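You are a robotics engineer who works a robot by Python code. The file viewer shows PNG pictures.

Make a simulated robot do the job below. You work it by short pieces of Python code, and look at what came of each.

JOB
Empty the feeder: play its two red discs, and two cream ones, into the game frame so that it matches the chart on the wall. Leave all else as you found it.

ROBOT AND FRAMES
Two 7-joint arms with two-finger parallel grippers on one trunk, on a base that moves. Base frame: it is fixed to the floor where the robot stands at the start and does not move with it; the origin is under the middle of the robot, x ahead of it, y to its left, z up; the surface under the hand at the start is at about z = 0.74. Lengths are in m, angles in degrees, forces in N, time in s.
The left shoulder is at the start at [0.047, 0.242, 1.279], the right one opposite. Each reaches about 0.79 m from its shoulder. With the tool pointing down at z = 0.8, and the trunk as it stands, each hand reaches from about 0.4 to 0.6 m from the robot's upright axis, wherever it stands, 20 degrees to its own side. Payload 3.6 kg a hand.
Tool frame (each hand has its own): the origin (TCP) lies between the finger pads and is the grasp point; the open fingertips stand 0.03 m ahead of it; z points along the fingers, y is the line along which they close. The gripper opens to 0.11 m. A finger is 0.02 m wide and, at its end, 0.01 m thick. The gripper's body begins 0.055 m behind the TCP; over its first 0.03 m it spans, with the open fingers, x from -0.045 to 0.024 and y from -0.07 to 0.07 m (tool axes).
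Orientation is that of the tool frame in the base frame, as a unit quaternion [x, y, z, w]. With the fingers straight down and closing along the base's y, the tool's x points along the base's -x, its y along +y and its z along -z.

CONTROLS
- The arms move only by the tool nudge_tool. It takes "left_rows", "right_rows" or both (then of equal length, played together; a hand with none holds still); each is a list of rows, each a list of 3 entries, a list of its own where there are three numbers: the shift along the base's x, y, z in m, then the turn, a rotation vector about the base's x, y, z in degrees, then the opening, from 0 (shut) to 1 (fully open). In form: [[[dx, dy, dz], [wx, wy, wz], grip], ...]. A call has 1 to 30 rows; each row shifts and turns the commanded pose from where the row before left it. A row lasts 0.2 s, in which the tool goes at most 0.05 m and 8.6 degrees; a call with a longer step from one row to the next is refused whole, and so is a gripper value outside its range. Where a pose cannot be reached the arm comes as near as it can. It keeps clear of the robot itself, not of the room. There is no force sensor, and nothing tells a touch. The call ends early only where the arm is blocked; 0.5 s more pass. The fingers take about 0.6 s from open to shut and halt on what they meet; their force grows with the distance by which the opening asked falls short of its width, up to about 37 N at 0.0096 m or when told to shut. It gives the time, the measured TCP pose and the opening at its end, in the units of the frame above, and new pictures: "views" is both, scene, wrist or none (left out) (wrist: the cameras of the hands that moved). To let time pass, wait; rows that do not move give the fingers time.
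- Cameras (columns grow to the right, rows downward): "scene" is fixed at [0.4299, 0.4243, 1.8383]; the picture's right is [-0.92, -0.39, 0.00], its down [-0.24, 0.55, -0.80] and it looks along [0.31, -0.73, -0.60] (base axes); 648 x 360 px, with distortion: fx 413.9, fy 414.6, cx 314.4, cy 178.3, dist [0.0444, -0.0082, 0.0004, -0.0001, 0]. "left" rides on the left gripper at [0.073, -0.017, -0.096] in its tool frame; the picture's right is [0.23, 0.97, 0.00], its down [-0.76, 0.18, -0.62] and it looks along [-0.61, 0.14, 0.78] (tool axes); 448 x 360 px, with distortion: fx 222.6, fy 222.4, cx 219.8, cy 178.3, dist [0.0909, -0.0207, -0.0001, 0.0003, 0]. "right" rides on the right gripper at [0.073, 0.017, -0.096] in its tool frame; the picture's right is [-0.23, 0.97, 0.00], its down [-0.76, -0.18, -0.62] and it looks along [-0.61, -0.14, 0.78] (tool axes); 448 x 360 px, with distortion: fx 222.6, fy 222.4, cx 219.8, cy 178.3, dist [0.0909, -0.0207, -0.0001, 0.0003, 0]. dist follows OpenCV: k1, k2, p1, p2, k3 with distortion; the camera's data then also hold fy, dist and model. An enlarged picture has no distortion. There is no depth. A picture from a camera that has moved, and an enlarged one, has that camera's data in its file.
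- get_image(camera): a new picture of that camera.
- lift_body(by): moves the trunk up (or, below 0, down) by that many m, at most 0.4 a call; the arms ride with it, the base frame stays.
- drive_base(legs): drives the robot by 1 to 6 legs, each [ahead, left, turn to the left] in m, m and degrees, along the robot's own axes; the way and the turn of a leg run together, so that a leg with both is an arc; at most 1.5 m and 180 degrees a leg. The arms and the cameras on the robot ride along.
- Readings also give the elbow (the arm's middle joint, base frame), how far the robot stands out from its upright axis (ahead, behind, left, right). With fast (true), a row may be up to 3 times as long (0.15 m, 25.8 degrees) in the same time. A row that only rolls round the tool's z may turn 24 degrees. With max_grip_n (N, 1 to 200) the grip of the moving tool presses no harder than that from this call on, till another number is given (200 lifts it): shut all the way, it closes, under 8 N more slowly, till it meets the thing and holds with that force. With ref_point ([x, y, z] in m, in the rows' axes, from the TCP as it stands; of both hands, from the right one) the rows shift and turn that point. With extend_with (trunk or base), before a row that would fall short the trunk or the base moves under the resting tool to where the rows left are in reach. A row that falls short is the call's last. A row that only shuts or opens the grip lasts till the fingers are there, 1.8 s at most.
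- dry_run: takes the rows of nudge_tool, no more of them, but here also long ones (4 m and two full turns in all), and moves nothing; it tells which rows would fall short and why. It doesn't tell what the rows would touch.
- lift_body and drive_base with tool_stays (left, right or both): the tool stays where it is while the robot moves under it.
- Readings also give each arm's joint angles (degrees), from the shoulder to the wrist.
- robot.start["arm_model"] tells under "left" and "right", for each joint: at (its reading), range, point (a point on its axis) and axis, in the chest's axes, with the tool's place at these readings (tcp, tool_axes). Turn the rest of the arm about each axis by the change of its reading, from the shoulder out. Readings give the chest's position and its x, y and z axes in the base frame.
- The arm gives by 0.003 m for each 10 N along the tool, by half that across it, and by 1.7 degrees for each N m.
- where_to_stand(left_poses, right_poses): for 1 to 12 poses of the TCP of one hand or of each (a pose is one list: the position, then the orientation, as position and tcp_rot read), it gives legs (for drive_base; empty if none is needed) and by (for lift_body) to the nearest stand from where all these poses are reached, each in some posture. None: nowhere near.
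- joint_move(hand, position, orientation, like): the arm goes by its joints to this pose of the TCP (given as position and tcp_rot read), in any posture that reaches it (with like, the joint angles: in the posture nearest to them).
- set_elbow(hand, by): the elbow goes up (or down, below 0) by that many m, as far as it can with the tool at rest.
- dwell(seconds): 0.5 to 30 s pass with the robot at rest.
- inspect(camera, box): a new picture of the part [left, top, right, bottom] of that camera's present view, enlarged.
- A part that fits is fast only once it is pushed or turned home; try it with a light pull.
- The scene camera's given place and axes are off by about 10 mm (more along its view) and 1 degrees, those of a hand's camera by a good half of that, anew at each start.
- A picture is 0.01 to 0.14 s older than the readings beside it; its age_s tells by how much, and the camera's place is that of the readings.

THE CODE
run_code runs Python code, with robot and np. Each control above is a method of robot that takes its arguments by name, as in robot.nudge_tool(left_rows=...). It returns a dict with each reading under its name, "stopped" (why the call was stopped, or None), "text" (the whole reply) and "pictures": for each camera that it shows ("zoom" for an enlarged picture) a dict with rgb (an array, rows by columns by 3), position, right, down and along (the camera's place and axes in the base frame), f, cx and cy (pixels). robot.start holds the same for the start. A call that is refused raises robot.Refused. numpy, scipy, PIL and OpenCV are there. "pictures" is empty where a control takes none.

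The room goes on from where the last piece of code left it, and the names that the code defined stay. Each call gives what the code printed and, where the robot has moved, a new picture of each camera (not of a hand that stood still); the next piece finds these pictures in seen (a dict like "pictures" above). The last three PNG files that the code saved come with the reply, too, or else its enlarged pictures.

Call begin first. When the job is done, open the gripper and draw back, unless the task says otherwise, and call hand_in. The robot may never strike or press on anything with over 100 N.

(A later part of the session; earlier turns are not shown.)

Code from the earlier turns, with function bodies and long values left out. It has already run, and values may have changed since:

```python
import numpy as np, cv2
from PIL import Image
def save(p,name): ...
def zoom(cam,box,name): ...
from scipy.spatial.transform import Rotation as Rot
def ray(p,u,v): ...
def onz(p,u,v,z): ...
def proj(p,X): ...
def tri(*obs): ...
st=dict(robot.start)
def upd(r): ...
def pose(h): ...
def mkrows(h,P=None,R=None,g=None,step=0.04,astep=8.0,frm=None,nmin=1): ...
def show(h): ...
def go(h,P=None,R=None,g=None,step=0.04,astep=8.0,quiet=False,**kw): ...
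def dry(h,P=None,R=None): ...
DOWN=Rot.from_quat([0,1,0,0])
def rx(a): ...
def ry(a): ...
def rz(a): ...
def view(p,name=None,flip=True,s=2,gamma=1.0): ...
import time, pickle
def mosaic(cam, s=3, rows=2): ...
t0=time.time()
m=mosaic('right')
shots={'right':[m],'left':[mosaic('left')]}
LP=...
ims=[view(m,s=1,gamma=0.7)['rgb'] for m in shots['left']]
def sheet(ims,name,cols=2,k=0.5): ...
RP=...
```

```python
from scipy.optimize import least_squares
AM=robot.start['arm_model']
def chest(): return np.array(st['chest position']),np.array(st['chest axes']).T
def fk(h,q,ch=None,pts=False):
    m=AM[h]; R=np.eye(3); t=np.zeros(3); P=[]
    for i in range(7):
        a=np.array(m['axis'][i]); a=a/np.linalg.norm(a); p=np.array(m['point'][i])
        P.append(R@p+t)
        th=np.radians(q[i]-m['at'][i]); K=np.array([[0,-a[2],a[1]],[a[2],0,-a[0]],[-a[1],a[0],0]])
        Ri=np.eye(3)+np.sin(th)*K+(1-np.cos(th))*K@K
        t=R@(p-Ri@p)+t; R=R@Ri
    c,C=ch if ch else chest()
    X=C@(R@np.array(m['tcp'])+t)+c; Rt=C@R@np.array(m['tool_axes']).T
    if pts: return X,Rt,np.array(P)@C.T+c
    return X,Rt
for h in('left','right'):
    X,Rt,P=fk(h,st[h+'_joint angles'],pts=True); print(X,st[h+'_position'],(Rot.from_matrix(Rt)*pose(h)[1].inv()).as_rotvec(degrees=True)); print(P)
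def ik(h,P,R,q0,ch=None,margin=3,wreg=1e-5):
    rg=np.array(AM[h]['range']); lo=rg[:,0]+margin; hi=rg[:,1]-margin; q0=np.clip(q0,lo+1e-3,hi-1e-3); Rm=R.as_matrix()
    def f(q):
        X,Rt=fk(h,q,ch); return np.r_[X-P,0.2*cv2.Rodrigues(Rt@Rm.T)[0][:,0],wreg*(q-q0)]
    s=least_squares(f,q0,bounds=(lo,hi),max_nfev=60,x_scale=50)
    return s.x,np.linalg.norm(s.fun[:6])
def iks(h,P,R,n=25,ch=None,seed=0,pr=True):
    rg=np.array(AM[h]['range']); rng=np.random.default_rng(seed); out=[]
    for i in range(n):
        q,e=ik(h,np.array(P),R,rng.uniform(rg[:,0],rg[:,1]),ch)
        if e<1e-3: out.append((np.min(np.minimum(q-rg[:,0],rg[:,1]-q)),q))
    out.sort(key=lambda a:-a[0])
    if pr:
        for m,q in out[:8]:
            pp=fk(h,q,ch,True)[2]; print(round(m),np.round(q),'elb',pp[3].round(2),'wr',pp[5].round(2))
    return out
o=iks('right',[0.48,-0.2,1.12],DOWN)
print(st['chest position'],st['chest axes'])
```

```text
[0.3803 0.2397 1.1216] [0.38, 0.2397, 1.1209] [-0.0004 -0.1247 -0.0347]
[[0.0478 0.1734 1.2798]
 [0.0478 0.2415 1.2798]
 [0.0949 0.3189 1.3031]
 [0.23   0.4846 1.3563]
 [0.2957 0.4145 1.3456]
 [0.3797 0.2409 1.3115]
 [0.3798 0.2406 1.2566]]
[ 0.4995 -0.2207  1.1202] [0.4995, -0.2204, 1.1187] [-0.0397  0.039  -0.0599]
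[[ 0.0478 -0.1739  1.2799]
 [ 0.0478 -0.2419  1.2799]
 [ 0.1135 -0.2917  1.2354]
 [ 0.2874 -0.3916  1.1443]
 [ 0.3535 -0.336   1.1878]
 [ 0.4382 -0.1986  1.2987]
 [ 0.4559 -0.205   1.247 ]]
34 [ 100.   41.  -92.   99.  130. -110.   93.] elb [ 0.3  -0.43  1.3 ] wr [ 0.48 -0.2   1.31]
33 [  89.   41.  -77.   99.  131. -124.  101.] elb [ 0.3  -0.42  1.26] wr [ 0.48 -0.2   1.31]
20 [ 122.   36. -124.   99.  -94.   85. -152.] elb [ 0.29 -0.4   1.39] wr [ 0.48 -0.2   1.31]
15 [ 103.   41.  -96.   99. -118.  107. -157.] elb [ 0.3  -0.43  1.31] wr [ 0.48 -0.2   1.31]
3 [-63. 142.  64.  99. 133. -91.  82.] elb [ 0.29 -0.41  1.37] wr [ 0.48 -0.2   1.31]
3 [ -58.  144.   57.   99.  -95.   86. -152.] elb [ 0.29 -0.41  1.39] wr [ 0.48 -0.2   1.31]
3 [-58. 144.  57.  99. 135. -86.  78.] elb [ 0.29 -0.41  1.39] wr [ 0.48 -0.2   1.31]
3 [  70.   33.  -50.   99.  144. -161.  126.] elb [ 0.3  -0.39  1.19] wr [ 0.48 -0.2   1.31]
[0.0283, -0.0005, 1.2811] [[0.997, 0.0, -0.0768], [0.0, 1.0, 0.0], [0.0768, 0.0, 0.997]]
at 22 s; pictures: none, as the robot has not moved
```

```python
def jm(h,P,R,like=None):
    kw={} if like is None else {'like':[float(a) for a in like]}
    r=upd(robot.joint_move(hand=h,position=[float(a) for a in P],orientation=R.as_quat().tolist(),**kw)); show(h); return r
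def jpath(h,q1,n=11):
    q0=np.array(st[h+'_joint angles'])
    for s in np.linspace(0,1,n):
        X,Rt,pp=fk(h,q0+(np.array(q1)-q0)*s,pts=True); print(X.round(3),Rt[:,2].round(2),'elb',pp[3].round(2),'wr',pp[5].round(2))
go('right',[0.46,-0.40,1.22],ry(-25)*DOWN)
o=iks('right',[0.46,-0.40,1.22],ry(-25)*DOWN)
for m,q in o[:3]: print(q.round()); jpath('right',q)
```

```text
right [ 0.4706 -0.35    1.1924] z [ 0.3979 -0.0376 -0.9167] y [0.0995 0.995  0.0024] open 0.1101 J [54.8, 48.7, -18.0, 115.0, 165.1, 163.1, 145.3] elb [0.2282, -0.4707, 1.1632]
32 [  70.   72.  -39.  112.  120. -121.   75.] elb [ 0.16 -0.53  1.25] wr [ 0.38 -0.4   1.39]
29 [-11. 118.  19. 112. 122. -71.  52.] elb [ 0.11 -0.51  1.42] wr [ 0.38 -0.4   1.39]
18 [ -6. 129.   6. 112. 127. -56.  43.] elb [ 0.11 -0.48  1.47] wr [ 0.38 -0.4   1.39]
8 [  60.   66.  -24.  112. -156.  133.  162.] elb [ 0.18 -0.52  1.22] wr [ 0.38 -0.4   1.39]
7 [ -59.  103.   81.  112.  118. -100.   66.] elb [ 0.14 -0.54  1.32] wr [ 0.38 -0.4   1.39]
5 [145. -18. 127. 112. -88. -66. -63.] elb [ 0.25 -0.16  1.5 ] wr [ 0.38 -0.4   1.39]
4 [144. -19. 126. 112. -86. -67. -63.] elb [ 0.26 -0.16  1.5 ] wr [ 0.38 -0.4   1.39]
4 [ -18.  111.   31.  112. -106.   80. -168.] elb [ 0.12 -0.53  1.39] wr [ 0.38 -0.4   1.39]
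[  70.   72.  -39.  112.  120. -121.   75.]
[ 0.472 -0.35   1.192] [ 0.4  -0.04 -0.92] elb [ 0.23 -0.47  1.17] wr [ 0.4  -0.34  1.37]
[ 0.525 -0.415  1.249] [ 0.68 -0.36 -0.64] elb [ 0.23 -0.48  1.18] wr [ 0.4  -0.35  1.37]
[ 0.554 -0.446  1.337] [ 0.84 -0.51 -0.19] elb [ 0.22 -0.49  1.19] wr [ 0.39 -0.35  1.37]
[ 0.558 -0.434  1.428] [ 0.86 -0.43  0.28] elb [ 0.22 -0.49  1.19] wr [ 0.39 -0.35  1.38]
[ 0.542 -0.382  1.493] [ 0.79 -0.13  0.6 ] elb [ 0.21 -0.5   1.2 ] wr [ 0.39 -0.36  1.38]
[ 0.519 -0.31   1.512] [0.67 0.28 0.68] elb [ 0.2  -0.51  1.21] wr [ 0.39 -0.36  1.38]
[ 0.498 -0.246  1.479] [0.57 0.65 0.5 ] elb [ 0.2  -0.51  1.22] wr [ 0.39 -0.37  1.38]
[ 0.485 -0.214  1.406] [0.51 0.85 0.1 ] elb [ 0.19 -0.52  1.23] wr [ 0.39 -0.38  1.39]
[ 0.479 -0.233  1.32 ] [ 0.49  0.79 -0.36] elb [ 0.18 -0.52  1.24] wr [ 0.39 -0.38  1.39]
[ 0.472 -0.3    1.25 ] [ 0.47  0.48 -0.74] elb [ 0.17 -0.53  1.25] wr [ 0.38 -0.39  1.39]
[ 0.46 -0.4   1.22] [ 0.42  0.   -0.91] elb [ 0.16 -0.53  1.25] wr [ 0.38 -0.4   1.39]
[-11. 118.  19. 112. 122. -71.  52.]
[ 0.472 -0.35   1.192] [ 0.4  -0.04 -0.92] elb [ 0.23 -0.47  1.17] wr [ 0.4  -0.34  1.37]
[ 0.494 -0.455  1.212] [ 0.56 -0.4  -0.73] elb [ 0.19 -0.5   1.17] wr [ 0.39 -0.38  1.35]
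[ 0.498 -0.536  1.265] [ 0.64 -0.66 -0.4 ] elb [ 0.16 -0.52  1.18] wr [ 0.38 -0.41  1.34]
[ 0.494 -0.574  1.338] [ 0.68 -0.73  0.  ] elb [ 0.13 -0.53  1.2 ] wr [ 0.36 -0.44  1.34]
[ 0.494 -0.564  1.407] [ 0.74 -0.58  0.34] elb [ 0.11 -0.54  1.22] wr [ 0.35 -0.45  1.34]
[ 0.501 -0.513  1.447] [ 0.82 -0.26  0.51] elb [ 0.09 -0.55  1.25] wr [ 0.35 -0.46  1.35]
[ 0.512 -0.445  1.444] [0.89 0.12 0.44] elb [ 0.08 -0.55  1.29] wr [ 0.34 -0.47  1.36]
[ 0.516 -0.385  1.399] [0.9  0.41 0.14] elb [ 0.07 -0.55  1.32] wr [ 0.34 -0.46  1.37]
[ 0.508 -0.354  1.329] [ 0.82  0.5  -0.29] elb [ 0.08 -0.54  1.36] wr [ 0.35 -0.45  1.38]
[ 0.486 -0.362  1.26 ] [ 0.64  0.35 -0.68] elb [ 0.09 -0.53  1.39] wr [ 0.36 -0.43  1.39]
[ 0.46 -0.4   1.22] [ 0.42 -0.   -0.91] elb [ 0.11 -0.51  1.42] wr [ 0.38 -0.4   1.39]
[ -6. 129.   6. 112. 127. -56.  43.]
[ 0.472 -0.35   1.192] [ 0.4  -0.04 -0.92] elb [ 0.23 -0.47  1.17] wr [ 0.4  -0.34  1.37]
[ 0.49  -0.455  1.208] [ 0.54 -0.4  -0.74] elb [ 0.19 -0.5   1.17] wr [ 0.39 -0.38  1.35]
[ 0.492 -0.537  1.258] [ 0.61 -0.67 -0.43] elb [ 0.16 -0.52  1.19] wr [ 0.38 -0.41  1.34]
[ 0.489 -0.579  1.326] [ 0.66 -0.75 -0.06] elb [ 0.12 -0.54  1.21] wr [ 0.36 -0.44  1.34]
[ 0.491 -0.574  1.393] [ 0.73 -0.63  0.27] elb [ 0.1  -0.55  1.24] wr [ 0.35 -0.45  1.34]
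[ 0.502 -0.53   1.435] [ 0.83 -0.34  0.45] elb [ 0.08 -0.55  1.28] wr [ 0.35 -0.46  1.35]
[ 0.516 -0.466  1.437] [0.92 0.01 0.4 ] elb [ 0.07 -0.55  1.32] wr [ 0.34 -0.47  1.36]
[ 0.524 -0.406  1.397] [0.95 0.29 0.12] elb [ 0.07 -0.54  1.36] wr [ 0.34 -0.46  1.37]
[ 0.517 -0.371  1.331] [ 0.87  0.41 -0.28] elb [ 0.07 -0.53  1.4 ] wr [ 0.35 -0.45  1.38]
[ 0.493 -0.371  1.264] [ 0.68  0.3  -0.67] elb [ 0.09 -0.51  1.44] wr [ 0.36 -0.43  1.39]
[ 0.46 -0.4   1.22] [ 0.42 -0.   -0.91] elb [ 0.11 -0.48  1.47] wr [ 0.38 -0.4   1.39]
at 24 s; pictures: scene, right
```

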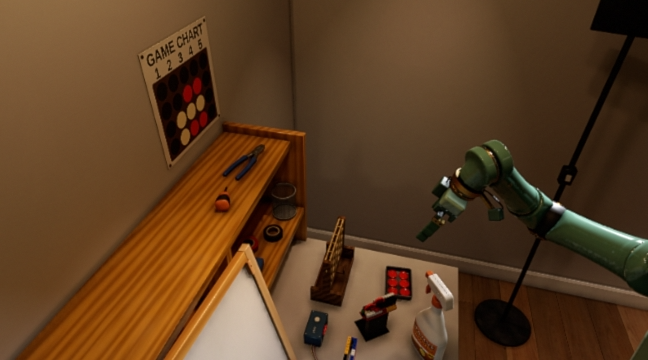

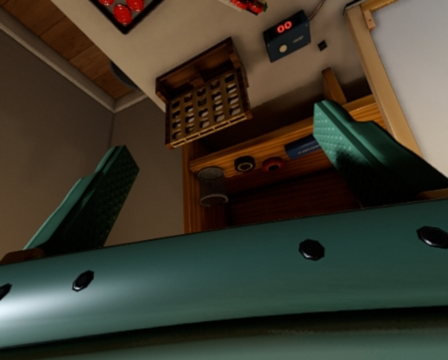

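```python
jm('right',[0.46,-0.40,1.22],ry(-25)*DOWN,like=[70,72,-39,112,120,-121,75])
RP=[([0.50,-0.30,1.14],rz(45)*ry(-10)*DOWN),([0.52,-0.25,1.13],rz(10)*ry(8)*DOWN),([0.48,-0.10,1.12],rz(20)*ry(-5)*DOWN),([0.48,-0.05,1.11],rz(-25)*ry(-5)*DOWN),([0.46,-0.08,1.11],rz(0)*ry(10)*DOWN),([0.50,-0.15,1.11],rz(55)*ry(0)*DOWN),([0.54,-0.30,1.12],rz(75)*ry(0)*DOWN)]
for P,R in RP:
    r=robot.dry_run(right_rows=mkrows('right',P,R,None,0.1,20))
    if 'every row' not in r['text']: print('skip',r['text']); continue
    go('right',P,R); upd(robot.dwell(seconds=0.5)); shots['right'].append(mosaic('right'))
sheet([view(m,s=1,gamma=0.7)['rgb'] for m in shots['right'][4:]],'a.png')
```

```text
right [ 0.4601 -0.4     1.2182] z [ 0.422  -0.0004 -0.9066] y [0.002  1.     0.0004] open 0.1101 J [72.1, 72.1, -41.2, 111.8, 120.1, -120.6, 74.4] elb [0.164, -0.5353, 1.2552]
right [ 0.5    -0.3001  1.1427] z [ 0.1237  0.1274 -0.9841] y [-0.7128  0.7013  0.0012] open 0.1101 J [71.0, 50.1, -47.4, 97.8, 127.6, -133.1, 43.3] elb [0.2565, -0.4643, 1.2092]
right [ 0.5192 -0.2507  1.1287] z [-0.1397 -0.0295 -0.9898] y [-0.1643  0.9864 -0.0062] open 0.1101 J [90.0, 37.4, -75.8, 79.3, 140.9, -137.8, 84.8] elb [0.3123, -0.4098, 1.2685]
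right [ 0.4796 -0.0983  1.1198] z [ 0.0854  0.0334 -0.9958] y [-0.343   0.9393  0.0021] open 0.1101 J [84.2, 26.2, -71.0, 97.7, 124.1, -127.6, 93.4] elb [0.3346, -0.3553, 1.2382]
right [ 0.4803 -0.0511  1.1107] z [ 0.08   -0.0362 -0.9961] y [0.4241 0.9056 0.0011] open 0.1101 J [92.7, 17.9, -83.7, 91.0, 123.7, -118.9, 137.8] elb [0.3557, -0.3094, 1.269]
right [ 0.4585 -0.0801  1.1097] z [-0.1793  0.0098 -0.9838] y [-0.0011  0.9999  0.0101] open 0.1101 J [89.7, 21.5, -79.6, 87.8, 140.7, -128.0, 112.9] elb [0.349, -0.3338, 1.259]
right [ 0.501  -0.1497  1.1108] z [ 0.0036 -0.0026 -1.    ] y [-0.8204  0.5717 -0.0045] open 0.1101 J [77.9, 27.9, -62.2, 91.2, 129.9, -141.3, 57.0] elb [0.3288, -0.3634, 1.2089]
right [ 0.5408 -0.302   1.1192] z [-0.0004 -0.0028 -1.    ] y [-0.9669  0.2553 -0.0004] open 0.1101 J [76.6, 40.2, -54.7, 80.3, 127.6, -142.8, 13.4] elb [0.2924, -0.4215, 1.218]
at 44 s; pictures: scene, right, a.png
```

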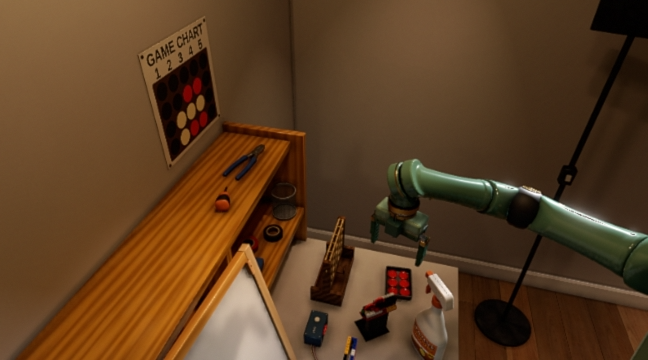

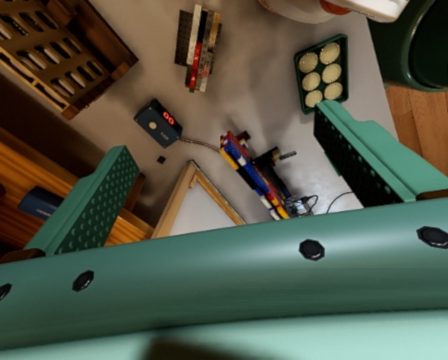

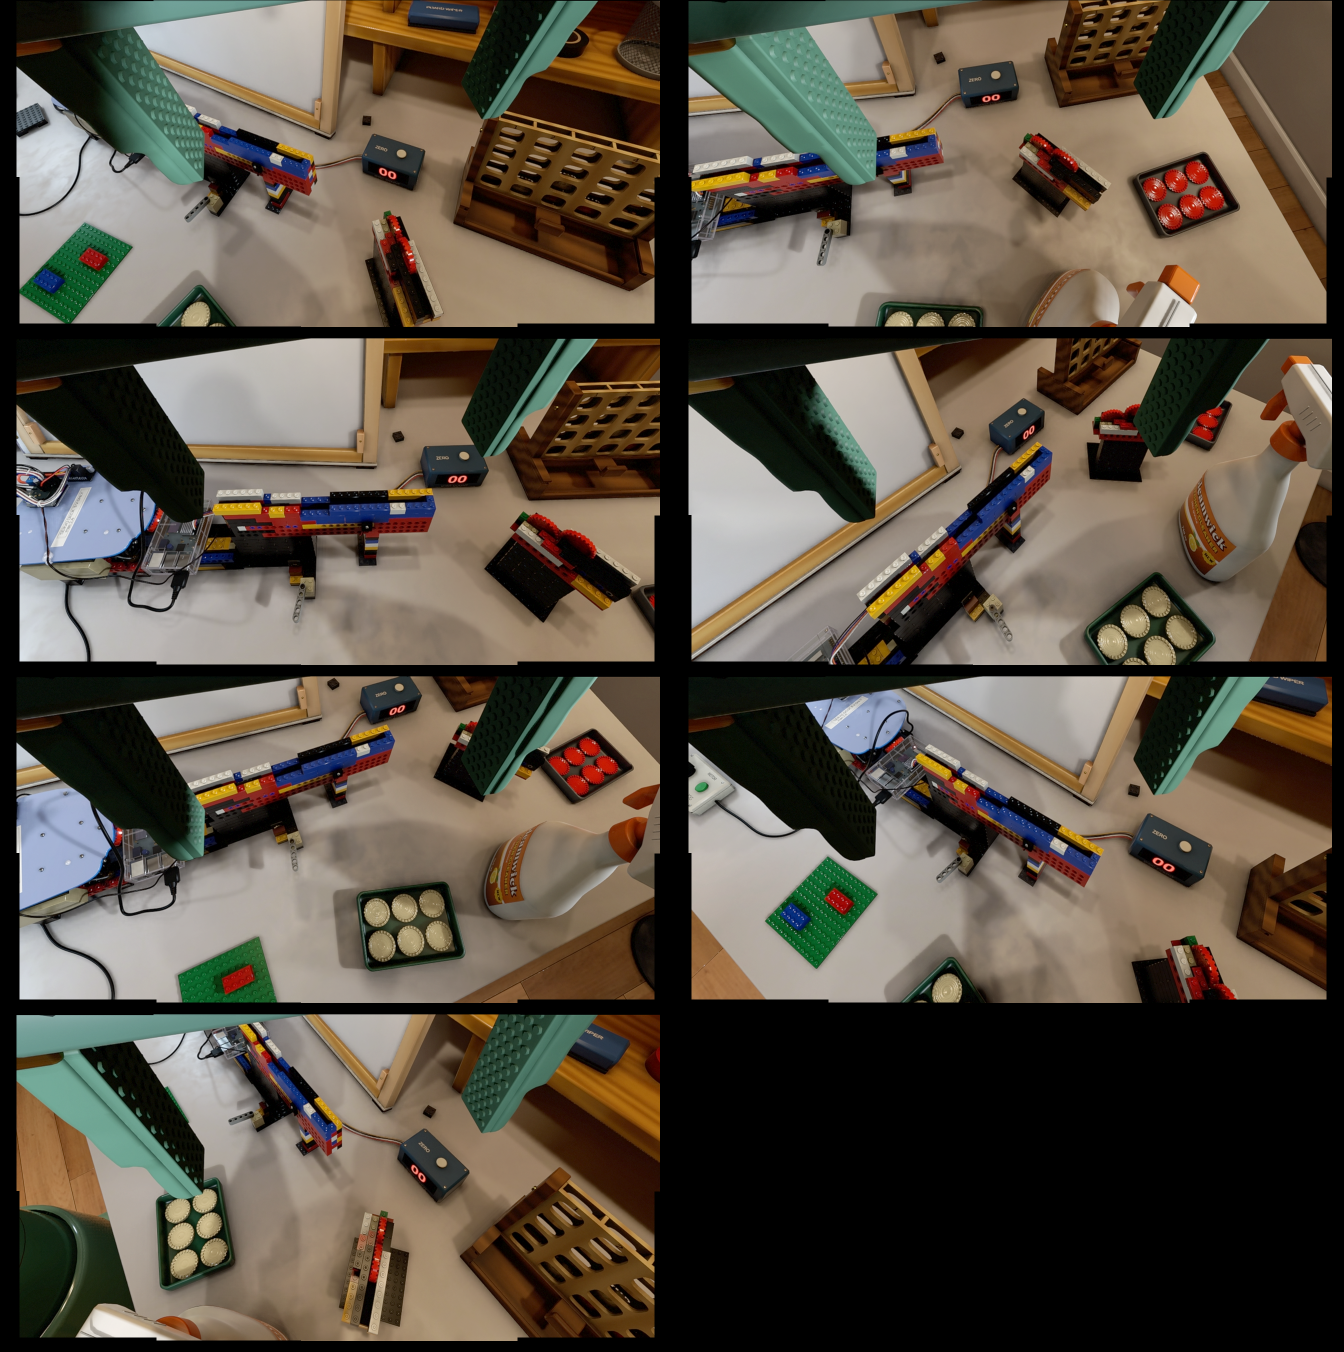

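```python
pickle.dump(shots,open('shots.pkl','wb'))
V=shots['left']+shots['right']
def fmask(cam):
    m=np.full((675,1344),255,np.uint8)
    if cam=='left': polys=[[(240,0),(425,0),(480,150),(440,220),(380,200),(310,125)],[(660,0),(1344,0),(1300,110),(1200,130),(1070,275),(980,330),(915,325),(912,220),(1010,65)]]
    else: polys=[[(0,0),(680,0),(285,65),(420,260),(420,375),(340,375),(230,315),(0,130)],[(985,0),(1210,0),(1100,150),(1000,245),(955,248),(912,165)]]
    for p in polys: cv2.fillPoly(m,[np.array(p)],0)
    m[:,:50]=0;m[:,1298:]=0;m[638:]=0;m[:8]=0
    return np.ascontiguousarray(m[::-1,::-1])
sift=cv2.SIFT_create(nfeatures=5000,contrastThreshold=0.015,enable_precise_upscale=True)
def feats(p):
    g=cv2.cvtColor((255*(p['rgb']/255.)**0.65).astype('uint8'),cv2.COLOR_RGB2GRAY)
    k,d=sift.detectAndCompute(g,fmask(p['cam'])); d=np.sqrt(d/d.sum(1,keepdims=True))
    uv=np.array([a.pt for a in k]); return np.c_[(uv[:,0]-p['cx'])/p['f'],(uv[:,1]-p['cy'])/p['f'],np.ones(len(uv))],d
FT=[feats(p) for p in V]
def camR(p):
    M=np.stack([p['right'],p['down'],p['along']],1); u,s,vt=np.linalg.svd(M); return u@vt
def epi(Ra,ta,Rb,tb,xa,xb):
    da=xa@Ra.T; db=xb@Rb.T; b=tb-ta; na=np.cross(b,da); nb=np.cross(b,db)
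    e=np.einsum('ij,ij->i',na,db); la=(na@Rb)[:,:2]; lb=(nb@Ra)[:,:2]
    return e/np.sqrt((la**2).sum(1)+(lb**2).sum(1))*667.8
bf=cv2.BFMatcher(); pairs=[]
for i in range(len(V)):
    for j in range(i+1,len(V)):
        mm=bf.knnMatch(FT[i][1],FT[j][1],k=2); g=[(a.queryIdx,a.trainIdx) for a,b in mm if a.distance<0.75*b.distance]
        if len(g)<15: continue
        g=np.array(g); xa=FT[i][0][g[:,0]]; xb=FT[j][0][g[:,1]]
        e=epi(camR(V[i]),V[i]['position'],camR(V[j]),V[j]['position'],xa,xb); ok=abs(e)<30
        if ok.sum()<15: continue
        g=g[ok];xa=xa[ok];xb=xb[ok]
        E,inl=cv2.findEssentialMat(xa[:,:2],xb[:,:2],np.eye(3),cv2.RANSAC,0.999,1.0/667); inl=inl.ravel()>0
        if inl.sum()>=15: pairs.append((i,j,xa[inl],xb[inl],g[inl]))
print(len(pairs),sum(len(p[2]) for p in pairs))
def poses(x):
    out=[]
    for n,p in enumerate(V):
        c=x[:6] if p['cam']=='left' else x[6:12]; v=x[12+6*n:18+6*n]; R=camR(p)
        out.append((Rot.from_rotvec(v[3:]).as_matrix()@R@Rot.from_rotvec(c[3:]).as_matrix(),p['position']+R@c[:3]+v[:3]))
    return out
def res(x):
    P=poses(x); r=[epi(*P[i],*P[j],xa,xb)/0.5 for i,j,xa,xb,g in pairs]; r=np.concatenate(r)
    r=np.sign(r)*np.sqrt(np.log1p(r**2))
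    return np.r_[r,(x[12:].reshape(-1,6)/np.array([4e-4]*3+[1.2e-3]*3)).ravel(),(x[:12].reshape(-1,6)/np.array([6e-3]*3+[1.2e-2]*3)).ravel()]
def res0(x):
    P=poses(np.r_[x,np.zeros(6*len(V))]); return np.concatenate([epi(*P[i],*P[j],xa,xb) for i,j,xa,xb,g in pairs])
s0=least_squares(res0,np.zeros(12),loss='soft_l1',x_scale=1e-3); print(s0.x,np.median(abs(res0(s0.x))))
s=least_squares(res,np.r_[s0.x,np.zeros(6*len(V))],x_scale=1e-3,max_nfev=40)
print(s.x[:12]); print(s.x[12:].reshape(-1,6)*1000)
P=poses(s.x); print(np.median(abs(np.concatenate([epi(*P[i],*P[j],xa,xb) for i,j,xa,xb,g in pairs]))))
print(np.sqrt(np.diag(np.linalg.inv(s.jac.T@s.jac)))[:12]*1000)
```

```text
97 6033
[-0.0008  0.0035 -0.0108  0.0149 -0.0035  0.0003  0.0008  0.0019  0.0075
 -0.0092  0.0056  0.001 ] 0.8025128333239697
[ 0.      0.0007 -0.01    0.0101 -0.0076  0.001   0.0008  0.002   0.0077
 -0.0092  0.003   0.0013]
[[-0.7748 -0.2399 -0.1024 -0.2499  1.5572  0.4173]
 [ 0.8414  0.193  -1.0666  0.7825 -0.1611  0.2096]
 [-0.6186  0.4869  1.4253 -1.1816 -0.2791  0.7691]
 [ 0.4986  0.2417  0.4598 -0.128   0.439   0.8273]
 [ 0.0874 -0.3268 -0.5308 -0.4925 -0.5208 -0.3556]
 [-0.4251  0.0423  0.2304  0.6019  0.2356 -0.5225]
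 [ 0.9949 -0.3365 -0.4551  0.442  -0.7731 -1.6473]
 [ 0.0075 -0.3435 -0.1974  0.7503  0.7594  0.0968]
 [-0.0978 -0.0396  0.2797  0.4098  0.8862 -0.6558]
 [-0.0124 -0.0683  0.3928 -0.5596  0.1146  0.0934]
 [-0.0064  0.0291  0.2765 -0.8652 -0.6952 -1.0973]
 [ 0.0943 -0.6049 -0.1348 -0.3745  0.3919  0.0942]
 [-0.0133  0.2087 -0.338   1.2727 -0.6714  0.3414]
 [-0.3166  0.7489 -0.4316 -0.0615  1.4063  0.7427]
 [ 0.4716 -0.5154  0.881  -1.7845 -1.5583  0.3597]
 [-0.6078  0.1044 -0.4063 -0.3836  0.1623 -0.1769]
 [-0.3726 -0.4237 -0.1283  0.1046 -0.5216 -0.4075]
 [ 0.2481  0.8442 -0.155  -0.0945  0.3388  0.6156]]
0.23943259446987145
[0.3605 0.4935 0.5537 0.8442 0.8651 0.8641 0.2893 0.444  0.5471 0.7328
 0.7528 0.8023]
at 44 s; pictures: none, as the robot has not moved
```

```python
CAL={'left':s.x[:6].copy(),'right':s.x[6:12].copy()}
def setpose(p,R,t):
    q=dict(p); q['right'],q['down'],q['along']=R[:,0],R[:,1],R[:,2]; q['position']=t; return q
def corr(p,cam=None):
    cam=cam or p['cam']; c=CAL[cam]; R=camR(p)
    q=setpose(p,R@Rot.from_rotvec(c[3:]).as_matrix(),np.array(p['position'])+R@c[:3]); q['cam']=cam
    if 'tcp' not in q: q['tcp'],q['rot']=pose(cam)
    return q
VC=[setpose(p,*P[i]) for i,p in enumerate(V)]
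def crop(p,X,half,size=600,gamma=0.6,flip=True):
    # upright crop around 3D point X, half-width in m
    uv=proj(p,X)[0]; d=(np.array(X)-p['position'])@p['along']; k=size/(2*half*p['f']/d); sg=-1 if flip else 1
    M=np.array([[sg*k,0,size/2-sg*k*uv[0]],[0,sg*k,size/2-sg*k*uv[1]]])
    im=cv2.warpAffine(np.asarray(p['rgb']).astype('uint8'),M,(size,size),flags=cv2.INTER_CUBIC)
    q=dict(p); q['rgb']=(255*(im/255.)**gamma).astype('uint8'); q['f']=p['f']*k; q['cx']=sg*k*p['cx']+M[0,2]; q['cy']=sg*k*p['cy']+M[1,2]; q['right']=sg*np.array(p['right']); q['down']=sg*np.array(p['down'])
    return q
def draw(p,lines=(),pts=(),col=(0,255,255),im=None):
    im=np.ascontiguousarray(p['rgb']).copy() if im is None else im
    for L in lines: cv2.polylines(im,[np.round(proj(p,np.array(L,float))*16).astype(np.int32)],False,col,1,cv2.LINE_AA,4)
    for X in pts: cv2.circle(im,tuple(np.round(proj(p,np.array(X,float))[0]*16).astype(int).tolist()),40,col,-1,cv2.LINE_AA,4)
    return im
ims=[]
for p in (VC[0],VC[8]):
    p=corr(V[0] if p['cam']=='left' else V[8])
    for sg in(1,-1):
        T=lambda a:p['tcp']+p['rot'].apply(a)
        c=crop(p,T([0,sg*.055,.02]),0.03,size=450)
        ims.append(draw(c,[T([[.01,sg*.055,0],[.01,sg*.055,.03],[-.01,sg*.055,.03],[-.01,sg*.055,0]])]))
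sheet(ims,'a.png',2,1)
Xf=np.array([.548,-.26,.905])
cf=[crop(VC[i],Xf,0.055,size=500) for i in (1,5,10,11,13,17)]
sheet([c['rgb'] for c in cf],'b.png',3,1)
Xt=np.array([.40,-.15,.755])
ct=[crop(VC[i],Xt,0.08,size=500) for i in (2,5,15,17)]
sheet([c['rgb'] for c in ct],'c.png',2,1)
```

```text
at 44 s; pictures: a.png, b.png, c.png
```

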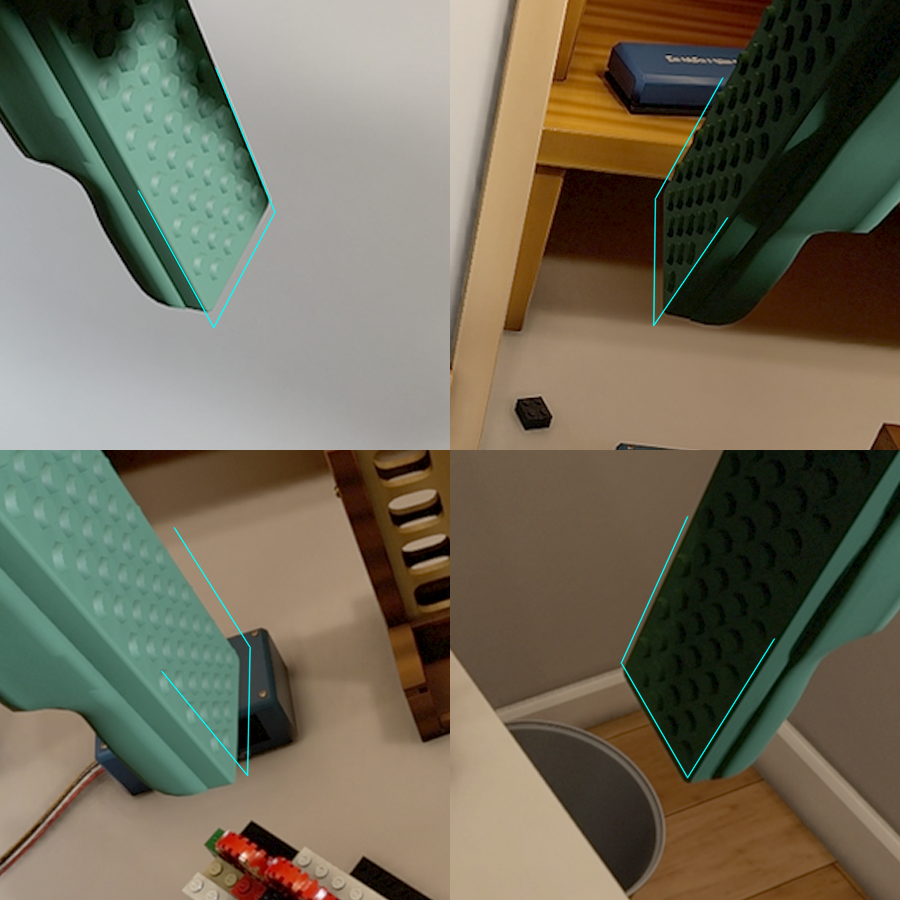

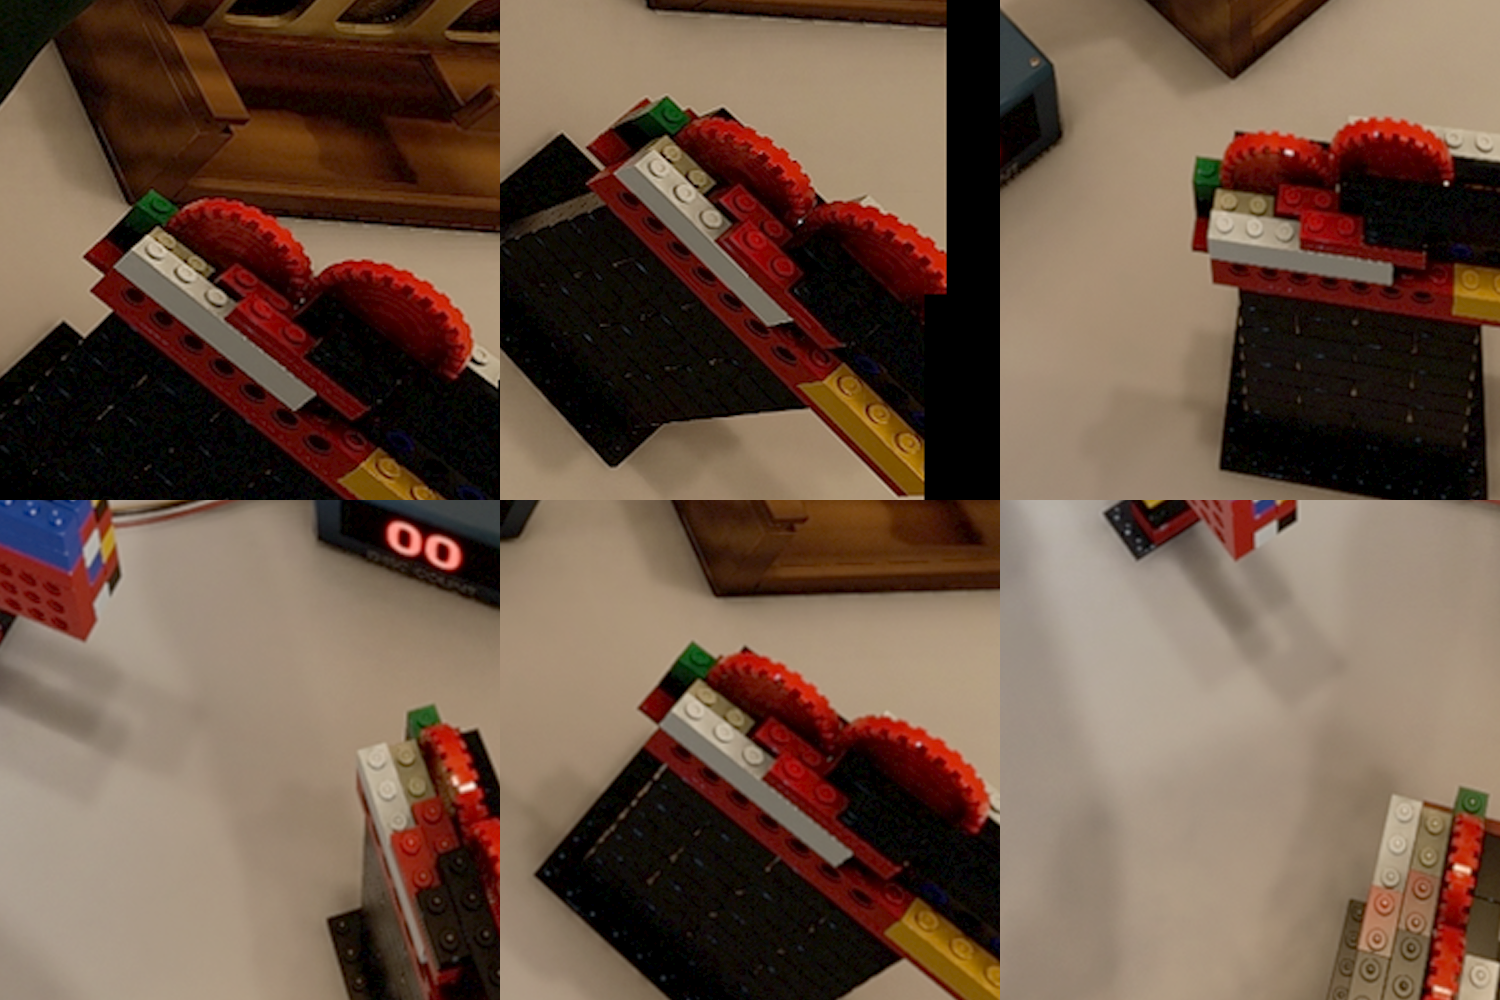

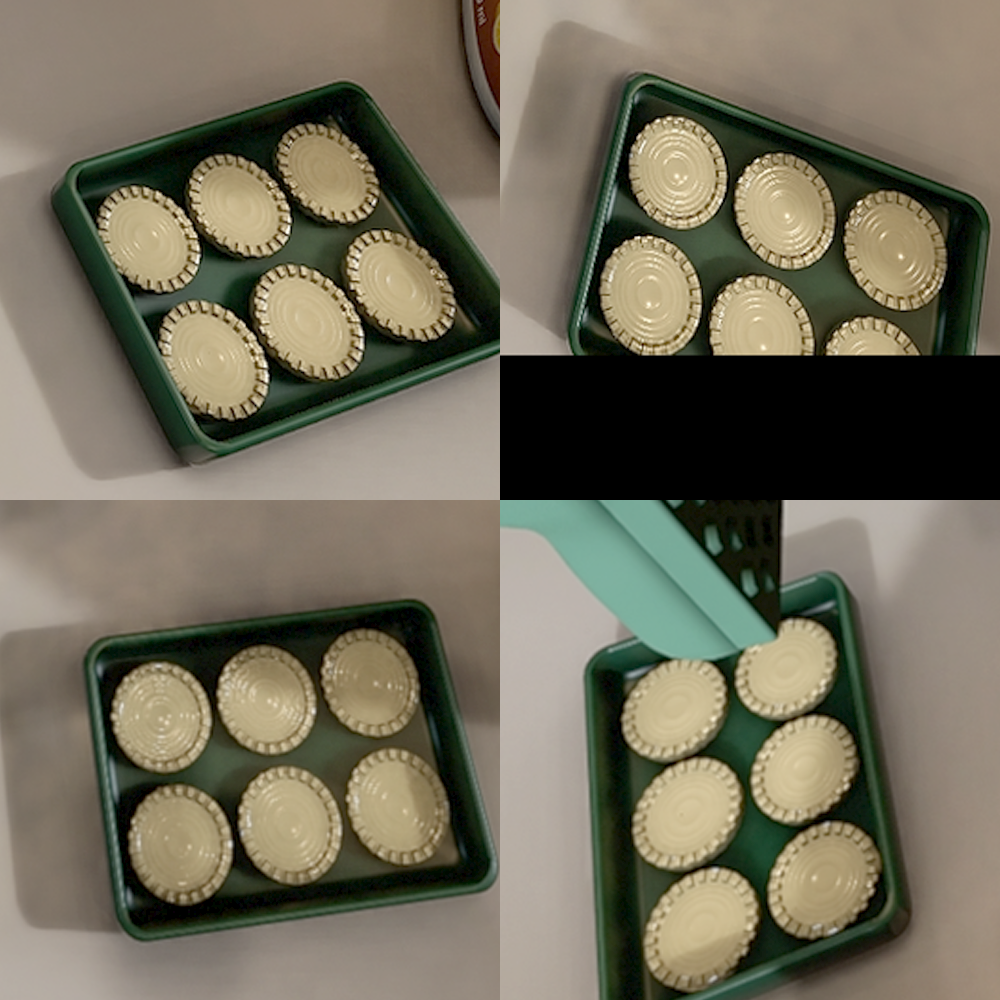

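```python
obs={'A':[(0,149,238),(1,178,171),(2,162,214),(3,285,167)],'B':[(0,240,205),(1,285,207),(2,267,199),(3,304,267)],'C':[(0,328,172),(1,396,249),(2,371,182),(3,323,380)],'D':[(0,214,358),(1,150,294),(2,181,344),(3,175,208)],'E':[(0,308,320),(2,290,325),(3,188,310)],'F':[(0,399,283),(2,398,305),(3,202,427)]}
CR={}
for k,o in obs.items():
    X,e=tri(*[(ct[i],u,v) for i,u,v in o]); CR[k]=X; print(k,X,e)
print('rim',tri((ct[0],355,83),(ct[1],482,200),(ct[2],424,103)),tri((ct[0],72,168),(ct[1],133,77),(ct[2],92,145),(ct[3],333,76)),tri((ct[0],207,448),(ct[2],126,428),(ct[3],92,157)))
print('green',tri((cf[0],153,203),(cf[1],166,111),(cf[2],208,168),(cf[3],423,215),(cf[4],196,159),(cf[5],472,302)))
print('w1',tri((cf[0],153,249),(cf[1],156,166),(cf[2],226,224),(cf[3],376,255),(cf[4],196,209),(cf[5],403,313)))
print('w3',tri((cf[0],218,294),(cf[1],210,216),(cf[2],286,227),(cf[3],399,321),(cf[4],251,255),(cf[5],388,377)))
print('tan1',tri((cf[1],173,152),(cf[2],230,200),(cf[3],406,253),(cf[4],211,195),(cf[5],435,323)))
print('tan2',tri((cf[1],200,177),(cf[2],259,202),(cf[3],417,286),(cf[4],238,217),(cf[5],428,354)))
def ortho(p,O,ex,ey,w,h,res=0.0002,gamma=0.6):
    # picture of a plane: origin O in the middle, ex to the right, ey up
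    W=int(w/res);H=int(h/res); a,b=np.meshgrid((np.arange(W)-W/2)*res,-(np.arange(H)-H/2)*res)
    X=np.array(O)+a.reshape(-1,1)*np.array(ex)+b.reshape(-1,1)*np.array(ey)-p['position']
    d=X@p['along']; u=(p['f']*(X@p['right'])/d+p['cx']).reshape(H,W).astype('float32'); v=(p['f']*(X@p['down'])/d+p['cy']).reshape(H,W).astype('float32')
    im=cv2.remap(np.ascontiguousarray(p['rgb']).astype('uint8'),u,v,cv2.INTER_CUBIC); return (255*(im/255.)**gamma).astype('uint8')
def grid(im,res,step=0.01,col=(0,200,255)):
    o=im.copy(); H,W=im.shape[:2]; k=step/res
    for i in range(-30,31):
        x=int(round(W/2+i*k)); y=int(round(H/2+i*k)); c=(255,255,0) if i==0 else col
        cv2.line(o,(x,0),(x,H),c,1); cv2.line(o,(0,y),(W,y),c,1)
    return cv2.addWeighted(im,0.7,o,0.3,0)
cg=[crop(VC[i],[.735,-.44,.90],0.12,size=700) for i in (7,8,9,10)]
sheet([c['rgb'] for c in cg],'a.png',2,1)
```

```text
A [ 0.4158 -0.1256  0.749 ] [0.0006, 0.0003, 0.0007, 0.0007]
B [ 0.413  -0.1609  0.7487] [0.0005, 0.0008, 0.0004, 0.0004]
C [ 0.41   -0.1967  0.7485] [0.0005, 0.0005, 0.0002, 0.0004]
D [ 0.3799 -0.1218  0.7484] [0.0002, 0.0004, 0.0003, 0.0004]
E [ 0.3772 -0.1567  0.7489] [0.0004, 0.0005, 0.0001]
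F [ 0.3744 -0.1924  0.7485] [0.0006, 0.0004, 0.0003]
rim (array([ 0.4294, -0.22  ,  0.7584]), [0.0007, 0.0012, 0.0007]) (array([ 0.4403, -0.1074,  0.762 ]), [0.0012, 0.0018, 0.0003, 0.0012]) (array([ 0.3627, -0.0983,  0.7606]), [0.0004, 0.0009, 0.0007])
green (array([ 0.5993, -0.2798,  0.8502]), [0.0006, 0.0006, 0.0011, 0.0008, 0.0007, 0.0003])
w1 (array([ 0.5824, -0.2745,  0.8529]), [0.0005, 0.0006, 0.0007, 0.0007, 0.0006, 0.0007])
w3 (array([ 0.5715, -0.2864,  0.8535]), [0.0004, 0.0007, 0.001, 0.0002, 0.0006, 0.0008])
tan1 (array([ 0.588 , -0.2803,  0.8511]), [0.0006, 0.0004, 0.0003, 0.0006, 0.0001])
tan2 (array([ 0.5825, -0.2861,  0.8513]), [0.0004, 0.0003, 0.0003, 0.0002, 0.0002])
at 44 s; pictures: a.png
```

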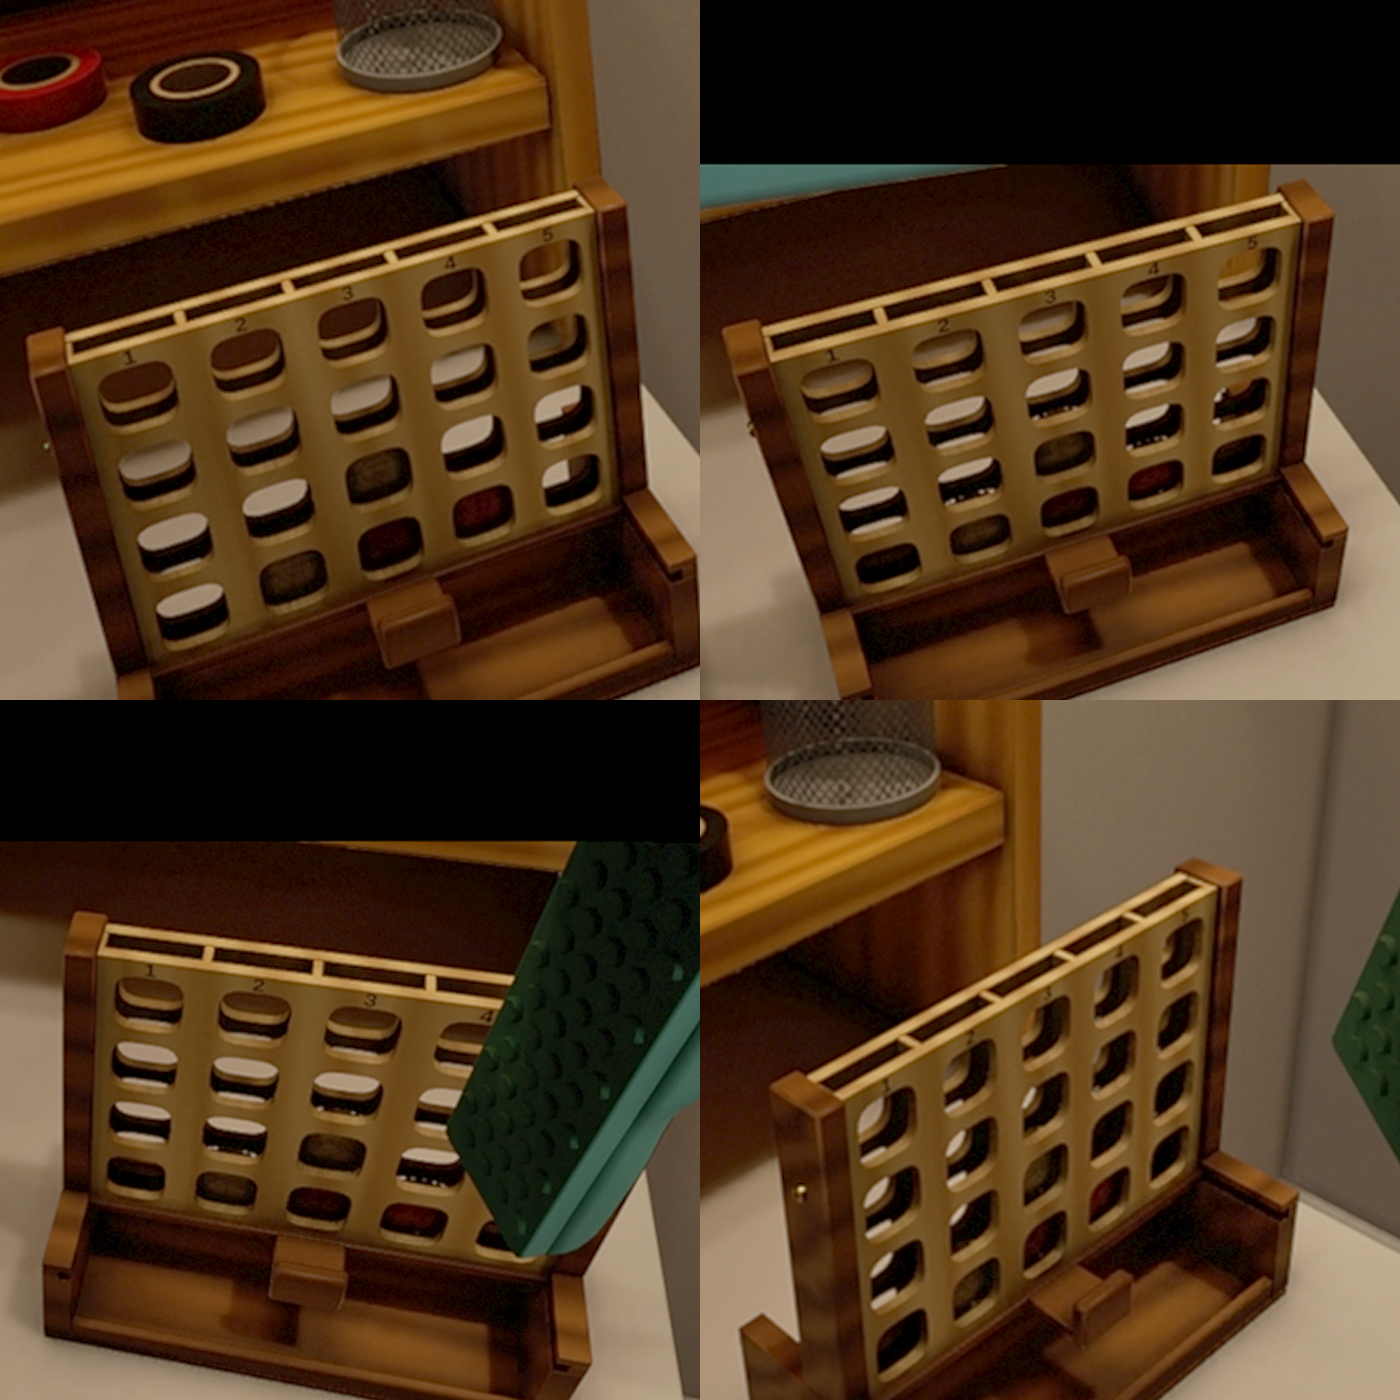

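```python
D=[]
for o in ([(0,181,318),(1,181,316),(2,209,254),(3,209,341)],[(0,288,287),(1,289,287),(2,319,268),(3,289,296)],[(0,391,258),(1,393,260),(2,431,283),(3,364,256)],[(0,490,230),(1,493,233),(3,433,217)]):
    X,e=tri(*[(cg[i],u,v) for i,u,v in o]); D.append(X); print(X,e)
D=np.array(D)
print('shelf corner',tri((cg[0],547,80),(cg[3],303,94)))
fu=np.array([.6955,.7185,0]); fu/=np.linalg.norm(fu); fn=np.array([fu[1],-fu[0],0]); G=np.array([.5993,-.2798,.8502])
Of=G-fu*0.04
ims=[grid(ortho(VC[i],Of,-fu,[0,0,1],0.13,0.07,gamma=0.45),0.0002) for i in (0,1,10,13)]
sheet(ims,'a.png',2,1)
ims=[grid(ortho(VC[i],Of+[0,0,0.006],-fu,fn,0.13,0.07,gamma=0.45),0.0002) for i in (8,9,12,17)]
sheet(ims,'b.png',2,1)
cb=[crop(VC[i],[.39,-.31,.95],0.12,size=500) for i in (3,9,10,12,14,15)]
sheet([c['rgb'] for c in cb],'c.png',3,1)
```

```text
[ 0.7409 -0.3865  0.9227] [0.0001, 0.0002, 0.0, 0.0003]
[ 0.7465 -0.4232  0.9226] [0.0002, 0.0003, 0.0002, 0.0003]
[ 0.7515 -0.4597  0.9224] [0.0002, 0.0001, 0.0002, 0.0001]
[ 0.7569 -0.4965  0.9224] [0.0004, 0.0002, 0.0002]
shelf corner (array([ 0.9082, -0.5556,  0.9026]), [0.0001, 0.0001])
at 44 s; pictures: a.png, b.png, c.png
```

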